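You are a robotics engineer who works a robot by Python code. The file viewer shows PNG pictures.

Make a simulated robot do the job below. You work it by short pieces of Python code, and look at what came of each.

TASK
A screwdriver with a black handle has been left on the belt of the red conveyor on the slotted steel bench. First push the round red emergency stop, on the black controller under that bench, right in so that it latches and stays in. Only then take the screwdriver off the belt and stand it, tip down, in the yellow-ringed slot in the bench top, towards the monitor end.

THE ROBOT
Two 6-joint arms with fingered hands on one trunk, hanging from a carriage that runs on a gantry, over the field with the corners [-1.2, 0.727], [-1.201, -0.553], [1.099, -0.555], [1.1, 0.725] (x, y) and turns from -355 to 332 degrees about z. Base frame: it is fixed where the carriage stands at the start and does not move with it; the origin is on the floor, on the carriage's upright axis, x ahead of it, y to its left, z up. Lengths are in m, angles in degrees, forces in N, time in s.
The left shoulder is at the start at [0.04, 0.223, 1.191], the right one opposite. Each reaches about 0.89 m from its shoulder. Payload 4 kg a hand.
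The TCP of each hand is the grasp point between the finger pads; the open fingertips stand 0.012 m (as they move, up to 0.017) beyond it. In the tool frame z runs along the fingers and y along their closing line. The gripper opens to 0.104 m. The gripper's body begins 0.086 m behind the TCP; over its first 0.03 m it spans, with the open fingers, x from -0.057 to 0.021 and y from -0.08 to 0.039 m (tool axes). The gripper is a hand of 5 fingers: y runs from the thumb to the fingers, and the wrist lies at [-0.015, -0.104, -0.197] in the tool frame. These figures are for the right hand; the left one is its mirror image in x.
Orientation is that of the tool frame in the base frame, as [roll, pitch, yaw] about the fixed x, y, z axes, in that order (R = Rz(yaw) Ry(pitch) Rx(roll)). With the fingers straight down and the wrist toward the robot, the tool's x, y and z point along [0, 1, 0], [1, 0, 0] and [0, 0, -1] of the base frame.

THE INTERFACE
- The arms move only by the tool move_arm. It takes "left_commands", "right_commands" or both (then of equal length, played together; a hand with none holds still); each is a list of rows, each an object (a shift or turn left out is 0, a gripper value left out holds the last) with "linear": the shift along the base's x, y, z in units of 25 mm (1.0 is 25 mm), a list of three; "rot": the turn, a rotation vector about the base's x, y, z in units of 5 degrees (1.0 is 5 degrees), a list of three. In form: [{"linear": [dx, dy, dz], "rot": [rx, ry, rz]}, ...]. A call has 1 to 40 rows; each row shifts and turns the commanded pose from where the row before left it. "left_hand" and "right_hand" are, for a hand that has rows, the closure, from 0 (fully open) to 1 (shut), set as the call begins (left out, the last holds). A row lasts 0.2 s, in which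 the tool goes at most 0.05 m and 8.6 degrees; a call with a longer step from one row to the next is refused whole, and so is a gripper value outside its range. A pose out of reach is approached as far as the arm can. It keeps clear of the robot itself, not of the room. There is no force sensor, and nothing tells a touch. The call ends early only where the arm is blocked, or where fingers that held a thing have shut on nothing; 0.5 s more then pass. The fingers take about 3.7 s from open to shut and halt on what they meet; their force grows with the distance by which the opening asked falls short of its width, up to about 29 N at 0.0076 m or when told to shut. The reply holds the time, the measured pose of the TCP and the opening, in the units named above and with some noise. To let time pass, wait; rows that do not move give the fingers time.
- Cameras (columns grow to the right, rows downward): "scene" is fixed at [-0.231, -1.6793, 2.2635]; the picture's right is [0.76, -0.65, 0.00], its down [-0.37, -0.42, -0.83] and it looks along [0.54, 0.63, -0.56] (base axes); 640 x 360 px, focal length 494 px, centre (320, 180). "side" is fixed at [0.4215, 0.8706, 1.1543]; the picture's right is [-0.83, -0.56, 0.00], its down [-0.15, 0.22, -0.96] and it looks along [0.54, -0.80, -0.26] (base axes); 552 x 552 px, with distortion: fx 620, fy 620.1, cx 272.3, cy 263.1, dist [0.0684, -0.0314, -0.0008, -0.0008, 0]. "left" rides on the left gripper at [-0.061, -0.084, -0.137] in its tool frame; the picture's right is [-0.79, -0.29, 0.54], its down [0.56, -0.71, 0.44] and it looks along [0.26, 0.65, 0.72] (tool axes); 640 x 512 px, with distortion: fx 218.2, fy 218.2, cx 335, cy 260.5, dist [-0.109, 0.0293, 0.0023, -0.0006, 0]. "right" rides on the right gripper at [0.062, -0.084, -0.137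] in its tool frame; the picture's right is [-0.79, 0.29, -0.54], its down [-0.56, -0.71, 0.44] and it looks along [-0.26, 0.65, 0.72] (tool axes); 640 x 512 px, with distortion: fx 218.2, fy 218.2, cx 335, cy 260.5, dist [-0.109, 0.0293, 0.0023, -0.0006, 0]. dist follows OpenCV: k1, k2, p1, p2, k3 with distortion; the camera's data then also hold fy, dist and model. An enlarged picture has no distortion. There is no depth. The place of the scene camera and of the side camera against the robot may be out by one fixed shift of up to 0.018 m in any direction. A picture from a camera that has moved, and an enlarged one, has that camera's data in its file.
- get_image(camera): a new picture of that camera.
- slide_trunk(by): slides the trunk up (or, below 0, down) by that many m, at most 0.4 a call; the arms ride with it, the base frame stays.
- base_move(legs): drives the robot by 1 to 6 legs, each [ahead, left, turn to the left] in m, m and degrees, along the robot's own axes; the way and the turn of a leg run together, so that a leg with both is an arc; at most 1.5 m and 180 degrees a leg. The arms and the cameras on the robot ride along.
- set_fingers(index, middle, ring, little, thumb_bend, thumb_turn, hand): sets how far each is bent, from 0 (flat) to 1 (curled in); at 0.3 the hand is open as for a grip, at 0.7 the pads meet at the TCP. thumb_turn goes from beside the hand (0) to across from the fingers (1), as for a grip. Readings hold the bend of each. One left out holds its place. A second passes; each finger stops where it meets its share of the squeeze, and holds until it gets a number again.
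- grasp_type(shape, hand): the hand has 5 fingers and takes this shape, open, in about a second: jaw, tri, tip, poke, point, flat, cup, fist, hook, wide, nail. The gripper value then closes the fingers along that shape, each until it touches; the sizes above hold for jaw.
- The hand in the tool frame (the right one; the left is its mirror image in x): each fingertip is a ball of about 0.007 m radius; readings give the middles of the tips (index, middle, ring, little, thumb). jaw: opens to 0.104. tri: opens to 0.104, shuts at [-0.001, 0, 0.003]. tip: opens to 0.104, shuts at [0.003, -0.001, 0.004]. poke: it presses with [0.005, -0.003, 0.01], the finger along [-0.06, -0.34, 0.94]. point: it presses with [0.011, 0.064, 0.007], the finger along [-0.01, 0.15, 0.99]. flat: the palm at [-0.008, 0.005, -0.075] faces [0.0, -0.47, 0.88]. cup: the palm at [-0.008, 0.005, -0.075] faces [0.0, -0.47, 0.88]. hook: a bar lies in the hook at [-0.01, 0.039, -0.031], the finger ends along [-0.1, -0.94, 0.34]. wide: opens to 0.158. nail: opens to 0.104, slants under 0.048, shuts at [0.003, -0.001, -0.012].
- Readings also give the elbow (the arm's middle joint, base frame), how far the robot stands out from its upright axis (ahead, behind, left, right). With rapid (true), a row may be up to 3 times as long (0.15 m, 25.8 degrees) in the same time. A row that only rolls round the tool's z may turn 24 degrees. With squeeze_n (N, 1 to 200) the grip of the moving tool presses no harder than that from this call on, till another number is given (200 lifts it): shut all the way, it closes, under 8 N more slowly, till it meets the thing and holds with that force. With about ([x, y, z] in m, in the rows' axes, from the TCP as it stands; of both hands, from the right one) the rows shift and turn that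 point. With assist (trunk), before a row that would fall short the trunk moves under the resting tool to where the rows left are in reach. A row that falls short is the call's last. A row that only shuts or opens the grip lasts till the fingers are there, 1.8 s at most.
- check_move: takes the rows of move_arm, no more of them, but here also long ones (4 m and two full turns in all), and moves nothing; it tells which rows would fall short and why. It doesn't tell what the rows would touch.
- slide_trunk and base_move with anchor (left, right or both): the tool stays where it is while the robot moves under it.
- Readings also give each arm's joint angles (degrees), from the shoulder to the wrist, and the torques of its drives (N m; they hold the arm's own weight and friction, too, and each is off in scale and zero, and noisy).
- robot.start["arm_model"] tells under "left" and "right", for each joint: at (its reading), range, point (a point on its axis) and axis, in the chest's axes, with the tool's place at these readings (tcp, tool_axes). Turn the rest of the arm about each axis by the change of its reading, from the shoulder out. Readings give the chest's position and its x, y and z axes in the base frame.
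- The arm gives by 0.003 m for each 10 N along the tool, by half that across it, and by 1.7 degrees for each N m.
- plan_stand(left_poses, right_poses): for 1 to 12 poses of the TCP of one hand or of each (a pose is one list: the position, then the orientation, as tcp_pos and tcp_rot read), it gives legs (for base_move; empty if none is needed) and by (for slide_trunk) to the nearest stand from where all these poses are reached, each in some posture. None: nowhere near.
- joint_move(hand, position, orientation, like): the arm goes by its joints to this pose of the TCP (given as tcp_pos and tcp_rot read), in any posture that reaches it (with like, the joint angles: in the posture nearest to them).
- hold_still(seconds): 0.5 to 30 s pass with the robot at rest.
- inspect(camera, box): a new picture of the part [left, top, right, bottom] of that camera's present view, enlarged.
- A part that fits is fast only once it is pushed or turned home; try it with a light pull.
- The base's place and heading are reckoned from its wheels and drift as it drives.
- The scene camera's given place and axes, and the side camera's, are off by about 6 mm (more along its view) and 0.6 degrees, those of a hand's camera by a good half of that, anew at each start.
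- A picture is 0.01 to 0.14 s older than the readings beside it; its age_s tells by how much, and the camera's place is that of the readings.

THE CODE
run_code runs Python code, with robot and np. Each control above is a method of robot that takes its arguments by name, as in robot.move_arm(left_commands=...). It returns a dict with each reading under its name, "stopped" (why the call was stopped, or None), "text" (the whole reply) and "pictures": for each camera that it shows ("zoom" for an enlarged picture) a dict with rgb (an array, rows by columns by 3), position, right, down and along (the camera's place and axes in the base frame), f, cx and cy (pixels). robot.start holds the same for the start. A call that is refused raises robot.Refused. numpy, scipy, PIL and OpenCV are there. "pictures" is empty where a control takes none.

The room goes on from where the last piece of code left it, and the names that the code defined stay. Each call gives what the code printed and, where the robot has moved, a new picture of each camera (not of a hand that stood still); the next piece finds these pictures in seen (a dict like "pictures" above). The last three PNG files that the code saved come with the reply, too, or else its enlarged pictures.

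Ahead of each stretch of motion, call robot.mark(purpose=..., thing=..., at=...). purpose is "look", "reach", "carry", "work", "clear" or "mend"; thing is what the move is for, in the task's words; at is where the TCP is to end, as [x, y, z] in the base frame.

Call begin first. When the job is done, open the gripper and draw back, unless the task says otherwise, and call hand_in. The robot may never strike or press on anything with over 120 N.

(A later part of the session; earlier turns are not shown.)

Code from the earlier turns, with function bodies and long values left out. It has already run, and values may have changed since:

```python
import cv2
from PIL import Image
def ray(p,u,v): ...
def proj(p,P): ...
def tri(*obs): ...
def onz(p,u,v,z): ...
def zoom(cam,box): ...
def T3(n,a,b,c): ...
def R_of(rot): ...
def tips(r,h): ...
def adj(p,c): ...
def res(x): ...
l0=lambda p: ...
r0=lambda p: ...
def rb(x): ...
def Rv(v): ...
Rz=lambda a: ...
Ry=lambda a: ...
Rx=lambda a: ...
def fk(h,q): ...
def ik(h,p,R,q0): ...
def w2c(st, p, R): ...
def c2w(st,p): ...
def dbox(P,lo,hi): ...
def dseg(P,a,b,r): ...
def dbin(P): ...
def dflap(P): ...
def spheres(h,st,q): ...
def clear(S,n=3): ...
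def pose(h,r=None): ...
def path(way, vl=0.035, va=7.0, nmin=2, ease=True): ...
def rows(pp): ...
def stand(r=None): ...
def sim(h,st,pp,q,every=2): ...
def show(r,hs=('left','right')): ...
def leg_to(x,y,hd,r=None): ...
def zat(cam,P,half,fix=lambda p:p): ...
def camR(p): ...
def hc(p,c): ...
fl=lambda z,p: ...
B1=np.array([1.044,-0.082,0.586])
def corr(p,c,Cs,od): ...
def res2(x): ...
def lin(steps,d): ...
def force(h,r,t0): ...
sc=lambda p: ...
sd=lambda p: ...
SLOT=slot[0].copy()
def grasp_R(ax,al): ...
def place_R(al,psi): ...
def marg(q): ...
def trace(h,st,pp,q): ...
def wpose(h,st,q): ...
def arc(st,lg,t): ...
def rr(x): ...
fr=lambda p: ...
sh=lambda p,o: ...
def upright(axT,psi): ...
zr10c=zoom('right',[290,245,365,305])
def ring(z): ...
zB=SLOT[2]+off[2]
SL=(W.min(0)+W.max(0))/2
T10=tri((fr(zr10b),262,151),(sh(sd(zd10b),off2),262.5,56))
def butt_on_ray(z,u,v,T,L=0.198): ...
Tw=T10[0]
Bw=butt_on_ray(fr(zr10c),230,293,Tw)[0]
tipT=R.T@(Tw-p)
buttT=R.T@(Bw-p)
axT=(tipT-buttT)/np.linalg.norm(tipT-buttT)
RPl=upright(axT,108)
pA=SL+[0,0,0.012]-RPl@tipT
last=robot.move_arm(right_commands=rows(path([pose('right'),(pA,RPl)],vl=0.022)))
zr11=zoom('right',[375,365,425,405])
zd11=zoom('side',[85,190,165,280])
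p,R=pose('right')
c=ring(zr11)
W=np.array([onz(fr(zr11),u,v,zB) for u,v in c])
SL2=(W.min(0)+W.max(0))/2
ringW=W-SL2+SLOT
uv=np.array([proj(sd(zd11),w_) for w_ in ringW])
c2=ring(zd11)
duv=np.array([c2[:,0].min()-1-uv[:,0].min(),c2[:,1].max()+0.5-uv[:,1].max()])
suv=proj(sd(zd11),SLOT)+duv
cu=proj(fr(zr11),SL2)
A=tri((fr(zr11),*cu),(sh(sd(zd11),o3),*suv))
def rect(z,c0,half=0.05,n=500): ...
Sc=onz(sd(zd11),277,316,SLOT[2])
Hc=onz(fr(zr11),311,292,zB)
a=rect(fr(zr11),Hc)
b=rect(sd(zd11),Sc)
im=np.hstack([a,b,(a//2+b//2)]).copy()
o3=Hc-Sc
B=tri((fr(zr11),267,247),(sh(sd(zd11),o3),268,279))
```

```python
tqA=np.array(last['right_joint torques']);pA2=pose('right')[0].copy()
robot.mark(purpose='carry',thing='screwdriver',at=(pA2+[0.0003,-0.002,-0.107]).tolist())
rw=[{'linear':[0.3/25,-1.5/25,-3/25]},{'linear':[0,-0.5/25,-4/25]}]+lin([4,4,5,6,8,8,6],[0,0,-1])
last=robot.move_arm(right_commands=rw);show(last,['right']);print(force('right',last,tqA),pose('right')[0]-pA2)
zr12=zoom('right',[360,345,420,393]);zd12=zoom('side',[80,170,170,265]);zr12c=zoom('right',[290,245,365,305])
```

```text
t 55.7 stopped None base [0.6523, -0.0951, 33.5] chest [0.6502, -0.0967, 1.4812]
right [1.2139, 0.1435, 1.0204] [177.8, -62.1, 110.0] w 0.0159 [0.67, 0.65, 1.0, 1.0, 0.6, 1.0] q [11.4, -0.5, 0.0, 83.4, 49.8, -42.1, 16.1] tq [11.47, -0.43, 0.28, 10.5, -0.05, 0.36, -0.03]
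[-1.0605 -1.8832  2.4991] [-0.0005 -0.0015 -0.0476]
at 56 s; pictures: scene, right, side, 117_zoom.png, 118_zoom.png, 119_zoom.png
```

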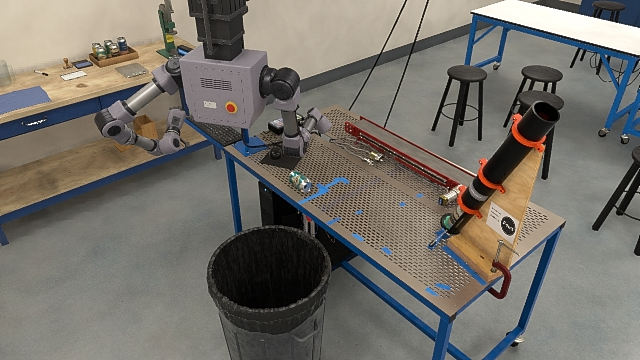

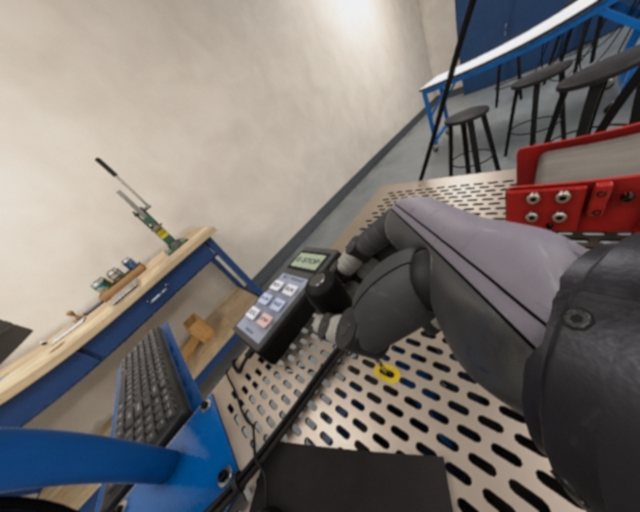

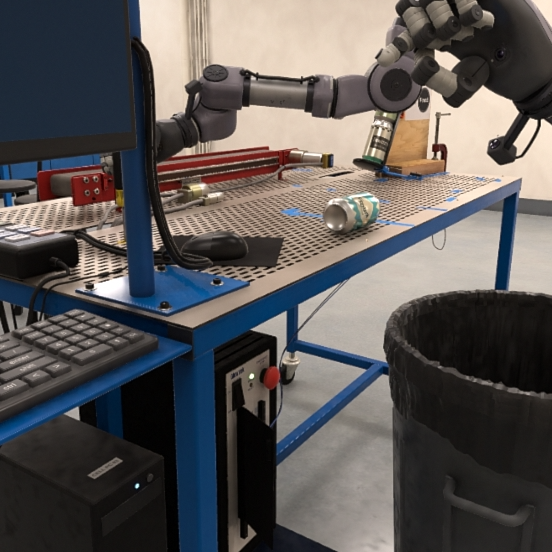

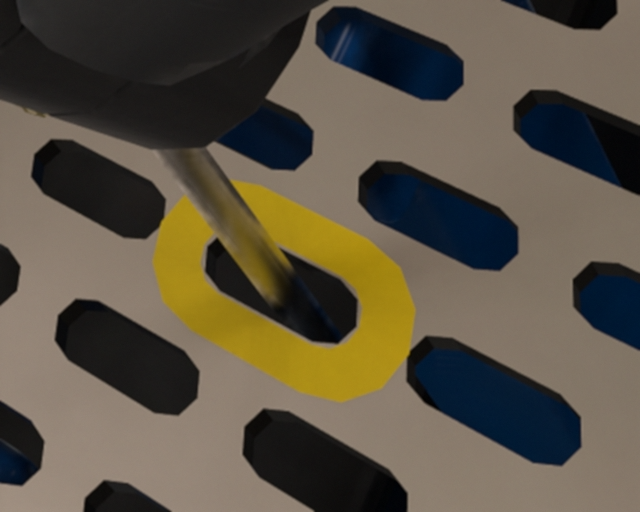

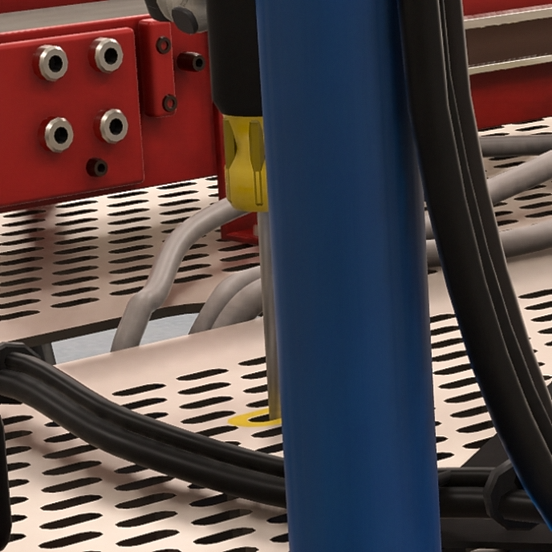

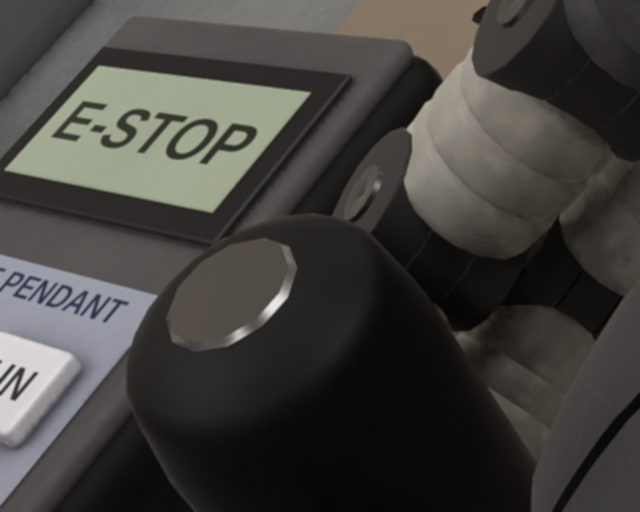

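```python
for h_ in(0,0.055,0.06,0.065): print(h_,proj(sd(zd12),Sc+[0,0,h_]))
hs=np.linspace(0.04,0.08,401);gap=hs[np.argmin([abs(proj(sd(zd12),Sc+[0,0,h_])[1]-207) for h_ in hs])];print(gap)
assert 0.055<gap<0.068
p,R=pose('right');pS=p-[0,0,gap-0.0005]
robot.mark(purpose='carry',thing='screwdriver',at=pS.tolist())
w=np.array([5,10,12,12,9,6,4,2,1.5]);w=w/w.sum()*(gap-0.0005)*1000
tqB=np.array(last['right_joint torques'])
last=robot.move_arm(right_commands=lin(w,[0,0,-1]));show(last,['right']);print(force('right',last,tqB))
zd13=zoom('side',[80,170,170,265]);zr13c=zoom('right',[290,245,365,305]);zs13=zat('scene',SLOT+[0,0,0.05],40,sc)
```

```text
0 [276.5395 415.5734]
0.055 [265.2248 233.8304]
0.06 [264.1808 217.061 ]
0.065 [263.1342 200.2498]
0.063
t 57.8 stopped None base [0.6523, -0.0951, 33.5] chest [0.6503, -0.0967, 1.4812]
right [1.2146, 0.1437, 0.959] [177.8, -62.1, 110.0] w 0.0159 [0.67, 0.65, 1.0, 1.0, 0.6, 1.0] q [14.7, 0.8, 0.0, 68.7, 63.1, -36.0, 0.7] tq [12.11, 0.33, -0.09, 9.2, 0.19, 0.37, -0.07]
[ 4.1689  2.8626 -4.1205]
at 58 s; pictures: scene, right, side, 122_zoom.png, 123_zoom.png, 125_zoom.png
```

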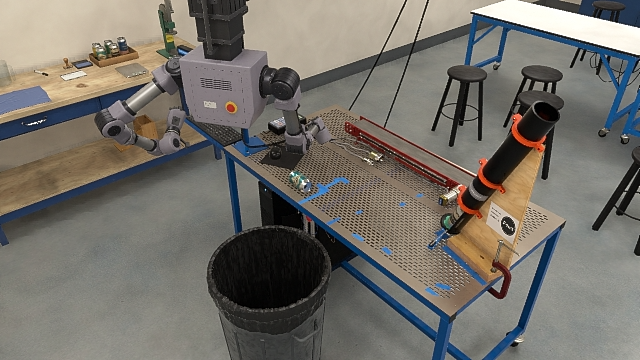

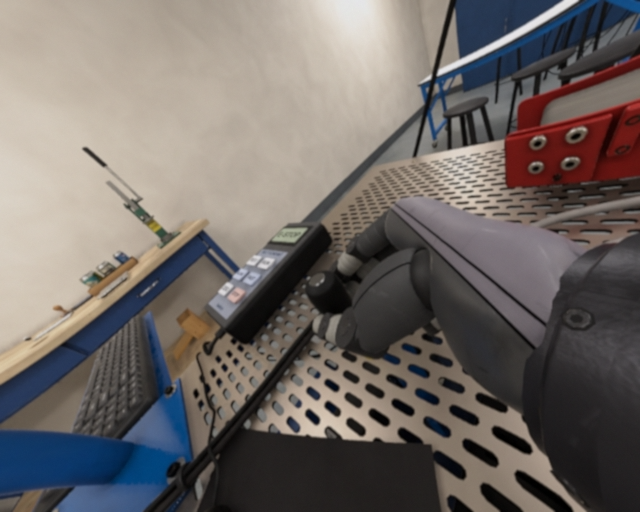

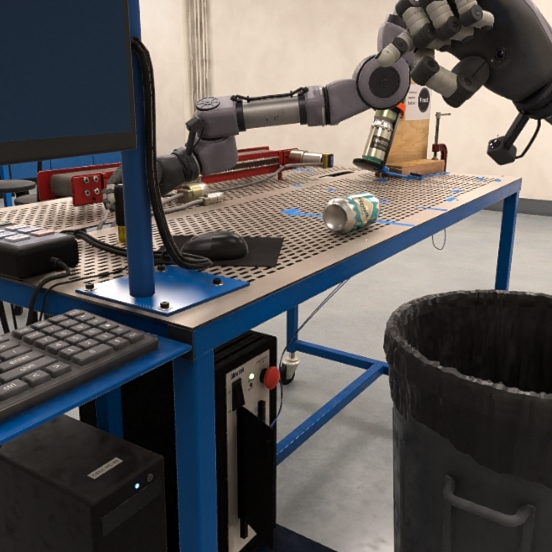

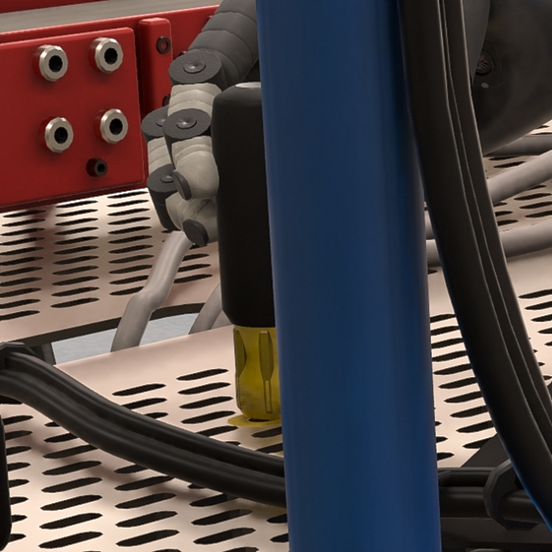

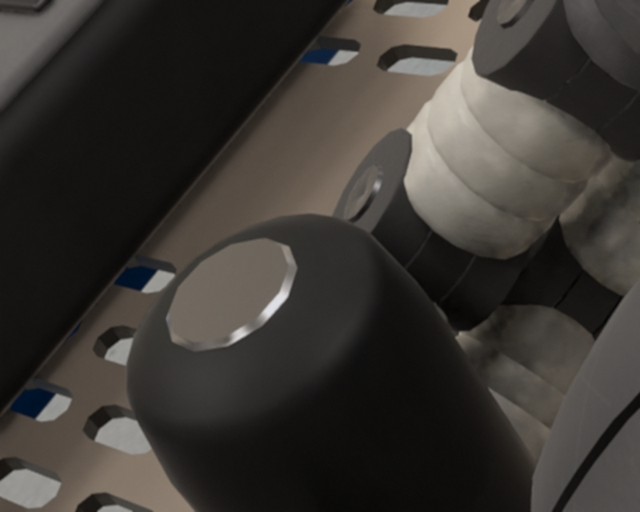

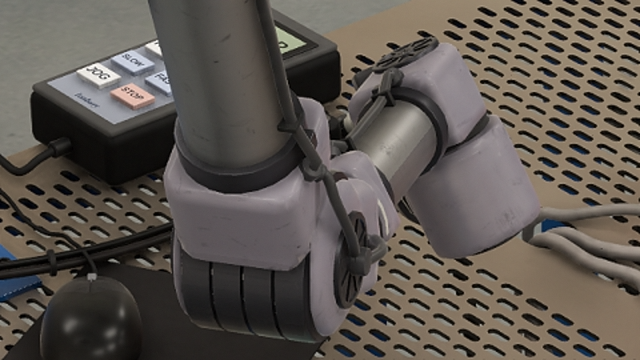

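```python
p,R=pose('right');pEnd=p-0.10*R[:,2]+[0,0,0.09]
robot.mark(purpose='clear',thing='screwdriver',at=pEnd.tolist())
last=robot.move_arm(right_commands=[{}],right_hand=0.35);show(last,['right'])
zd14=zoom('side',[80,170,170,265]);zr14=zoom('right',[250,220,410,370])
```

```text
t 59.6 stopped None base [0.6523, -0.0951, 33.5] chest [0.6503, -0.0967, 1.4812]
right [1.2146, 0.1437, 0.959] [177.8, -62.1, 110.0] w 0.0675 [0.44, 0.44, 0.95, 0.96, 0.45, 0.99] q [14.7, 0.8, 0.0, 68.7, 63.1, -36.0, 0.7] tq [11.69, 0.36, -0.17, 9.45, 0.1, 0.21, -0.05]
at 60 s; pictures: scene, right, side, 128_zoom.png, 129_zoom.png
```

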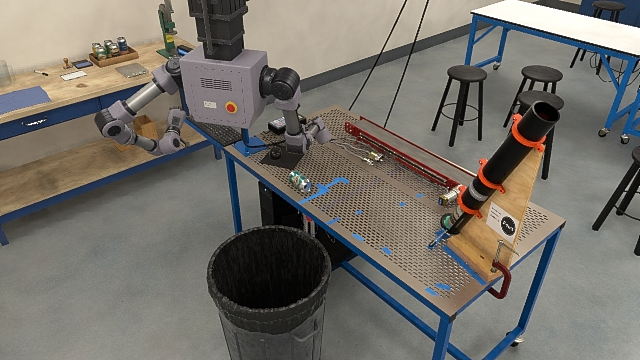

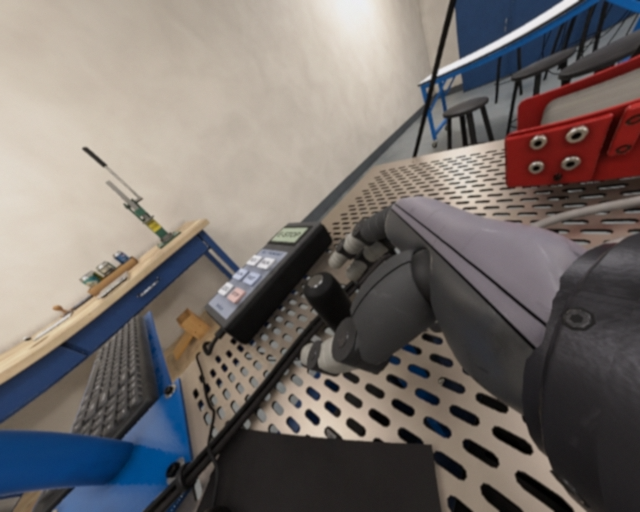

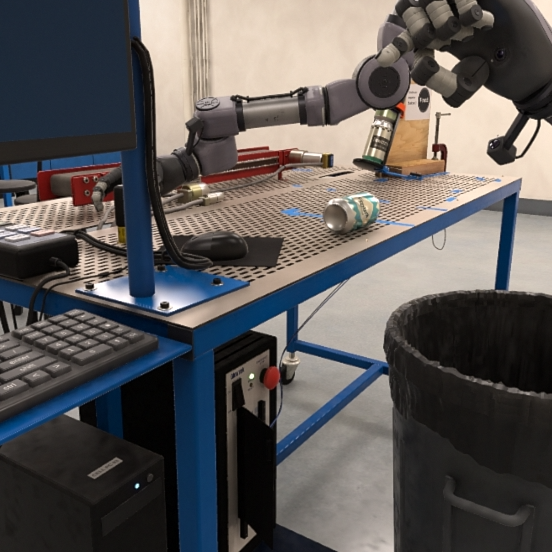

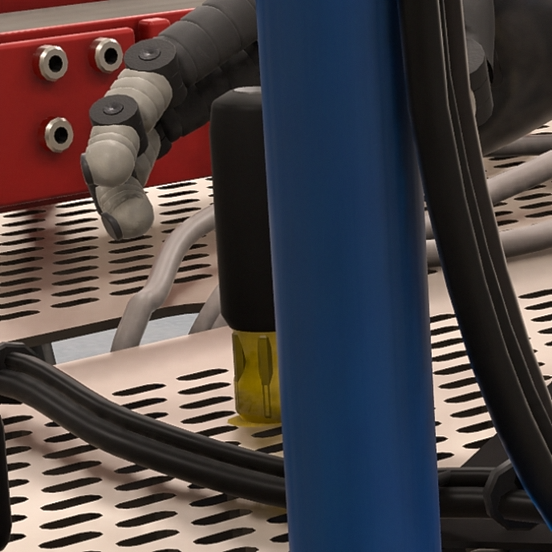

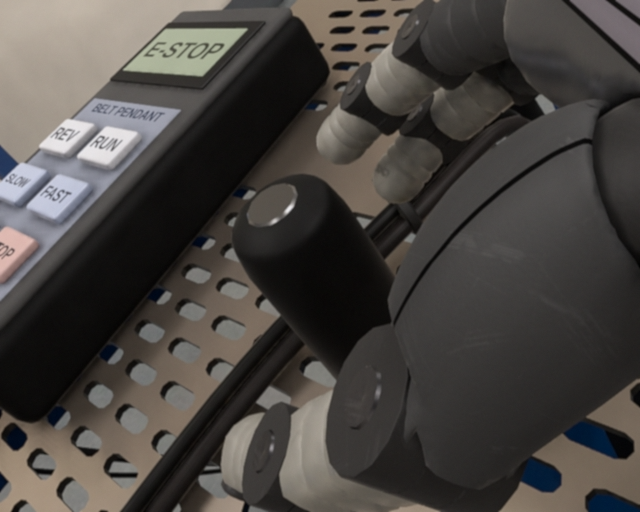

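```python
p,R=pose('right')
ppE=path([(p,R),(p-0.04*R[:,2]+[0,0,0.02],R),(pEnd,R)],vl=0.028)
trace('right',stand(),ppE,np.array(last['right_joint angles']))
ck=robot.check_move(right_commands=rows(ppE))['text'];print(ck);assert ck.startswith('every row')
last=robot.move_arm(right_commands=rows(ppE),right_hand=0.0);show(last)
zr15=zat('right',SL2+[0,0,0.04],70);zd15=zoom('side',[80,170,170,265]);zd16=zat('side',B1+[-0.03,0,0],50,sd)
```

```text
end [  7.  13.   0. 100.  54. -49.  30.] err 0.0 marg 24 min|q6| 36.0 travel 101.0 (0.026, 'bench', 24)
every row is in reach
right fingertips at the last pose, as now bent (base frame): [[1.278, 0.079, 1.102], [1.281, 0.071, 1.085], [1.254, -0.001, 1.098], [1.256, -0.014, 1.087], [1.201, 0.049, 1.093]]
t 62.0 stopped None base [0.6523, -0.0951, 33.5] chest [0.6503, -0.0967, 1.4812]
left [0.6334, 0.3767, 1.1704] [101.2, -29.9, 153.2] w 0.0001 [0.71, 0.93, 0.95, 0.96, 1.0, 1.0] q [-59.7, 40.6, 0.0, 110.9, -120.4, -71.5, 121.3] tq [-3.06, 5.65, -1.63, 4.04, 0.11, -1.04, 0.32]
right [1.2409, 0.0597, 1.0949] [177.9, -61.9, 109.9] w 0.1027 [0.32, 0.3, 0.95, 0.96, 0.3, 0.98] q [6.9, 13.2, 0.0, 99.7, 53.9, -48.6, 29.8] tq [9.91, 3.25, 0.37, 9.23, -0.13, 0.59, -0.1]
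at 62 s; pictures: scene, right, side, 134_zoom.png, 135_zoom.png, 137_zoom.png
```

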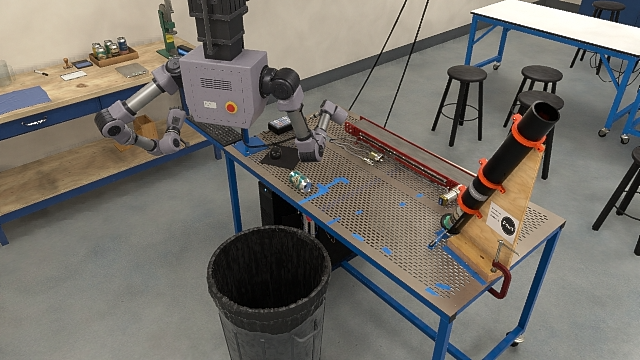

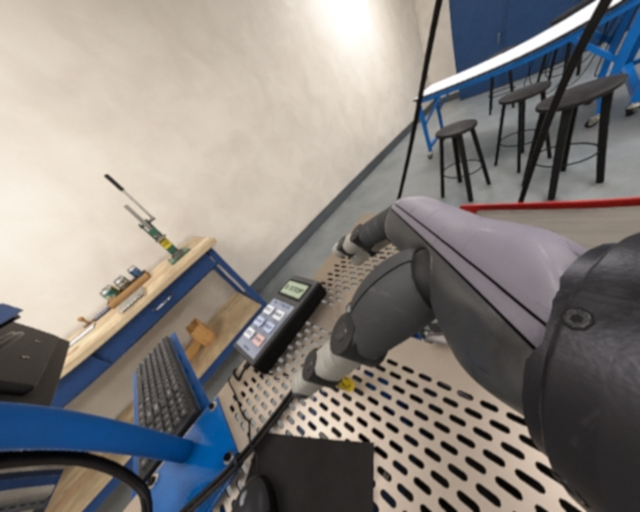

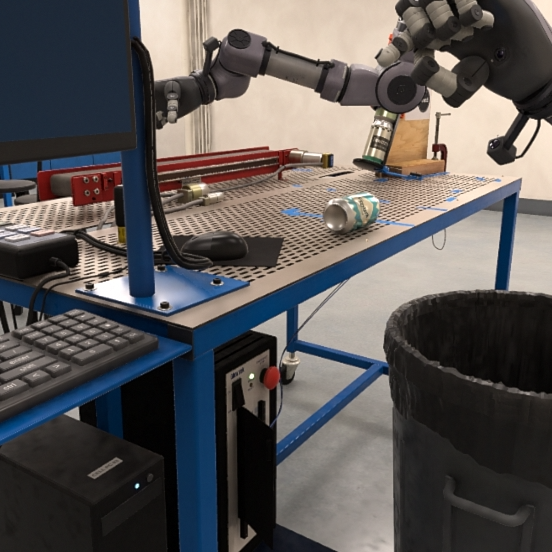

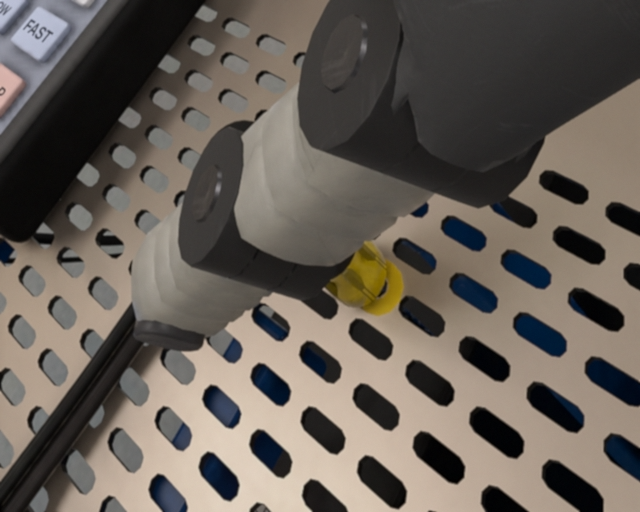

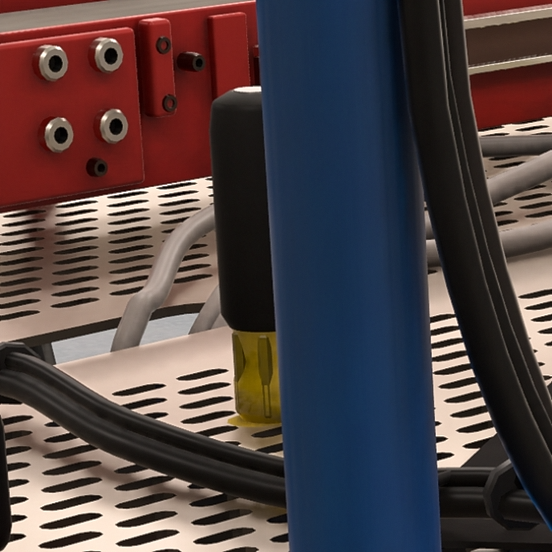

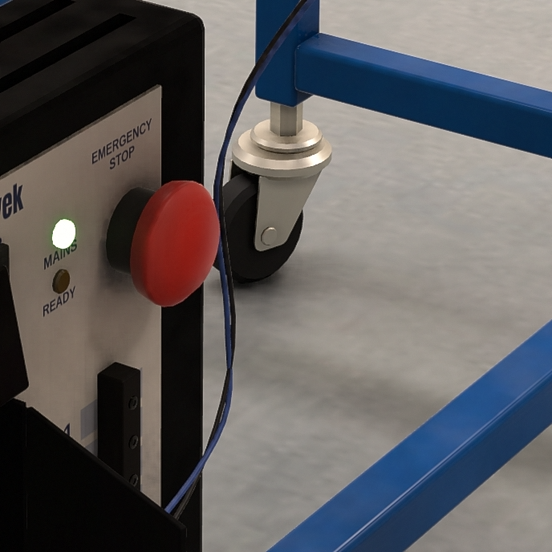

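Request:
hand_in()

```text
Handed in.
```

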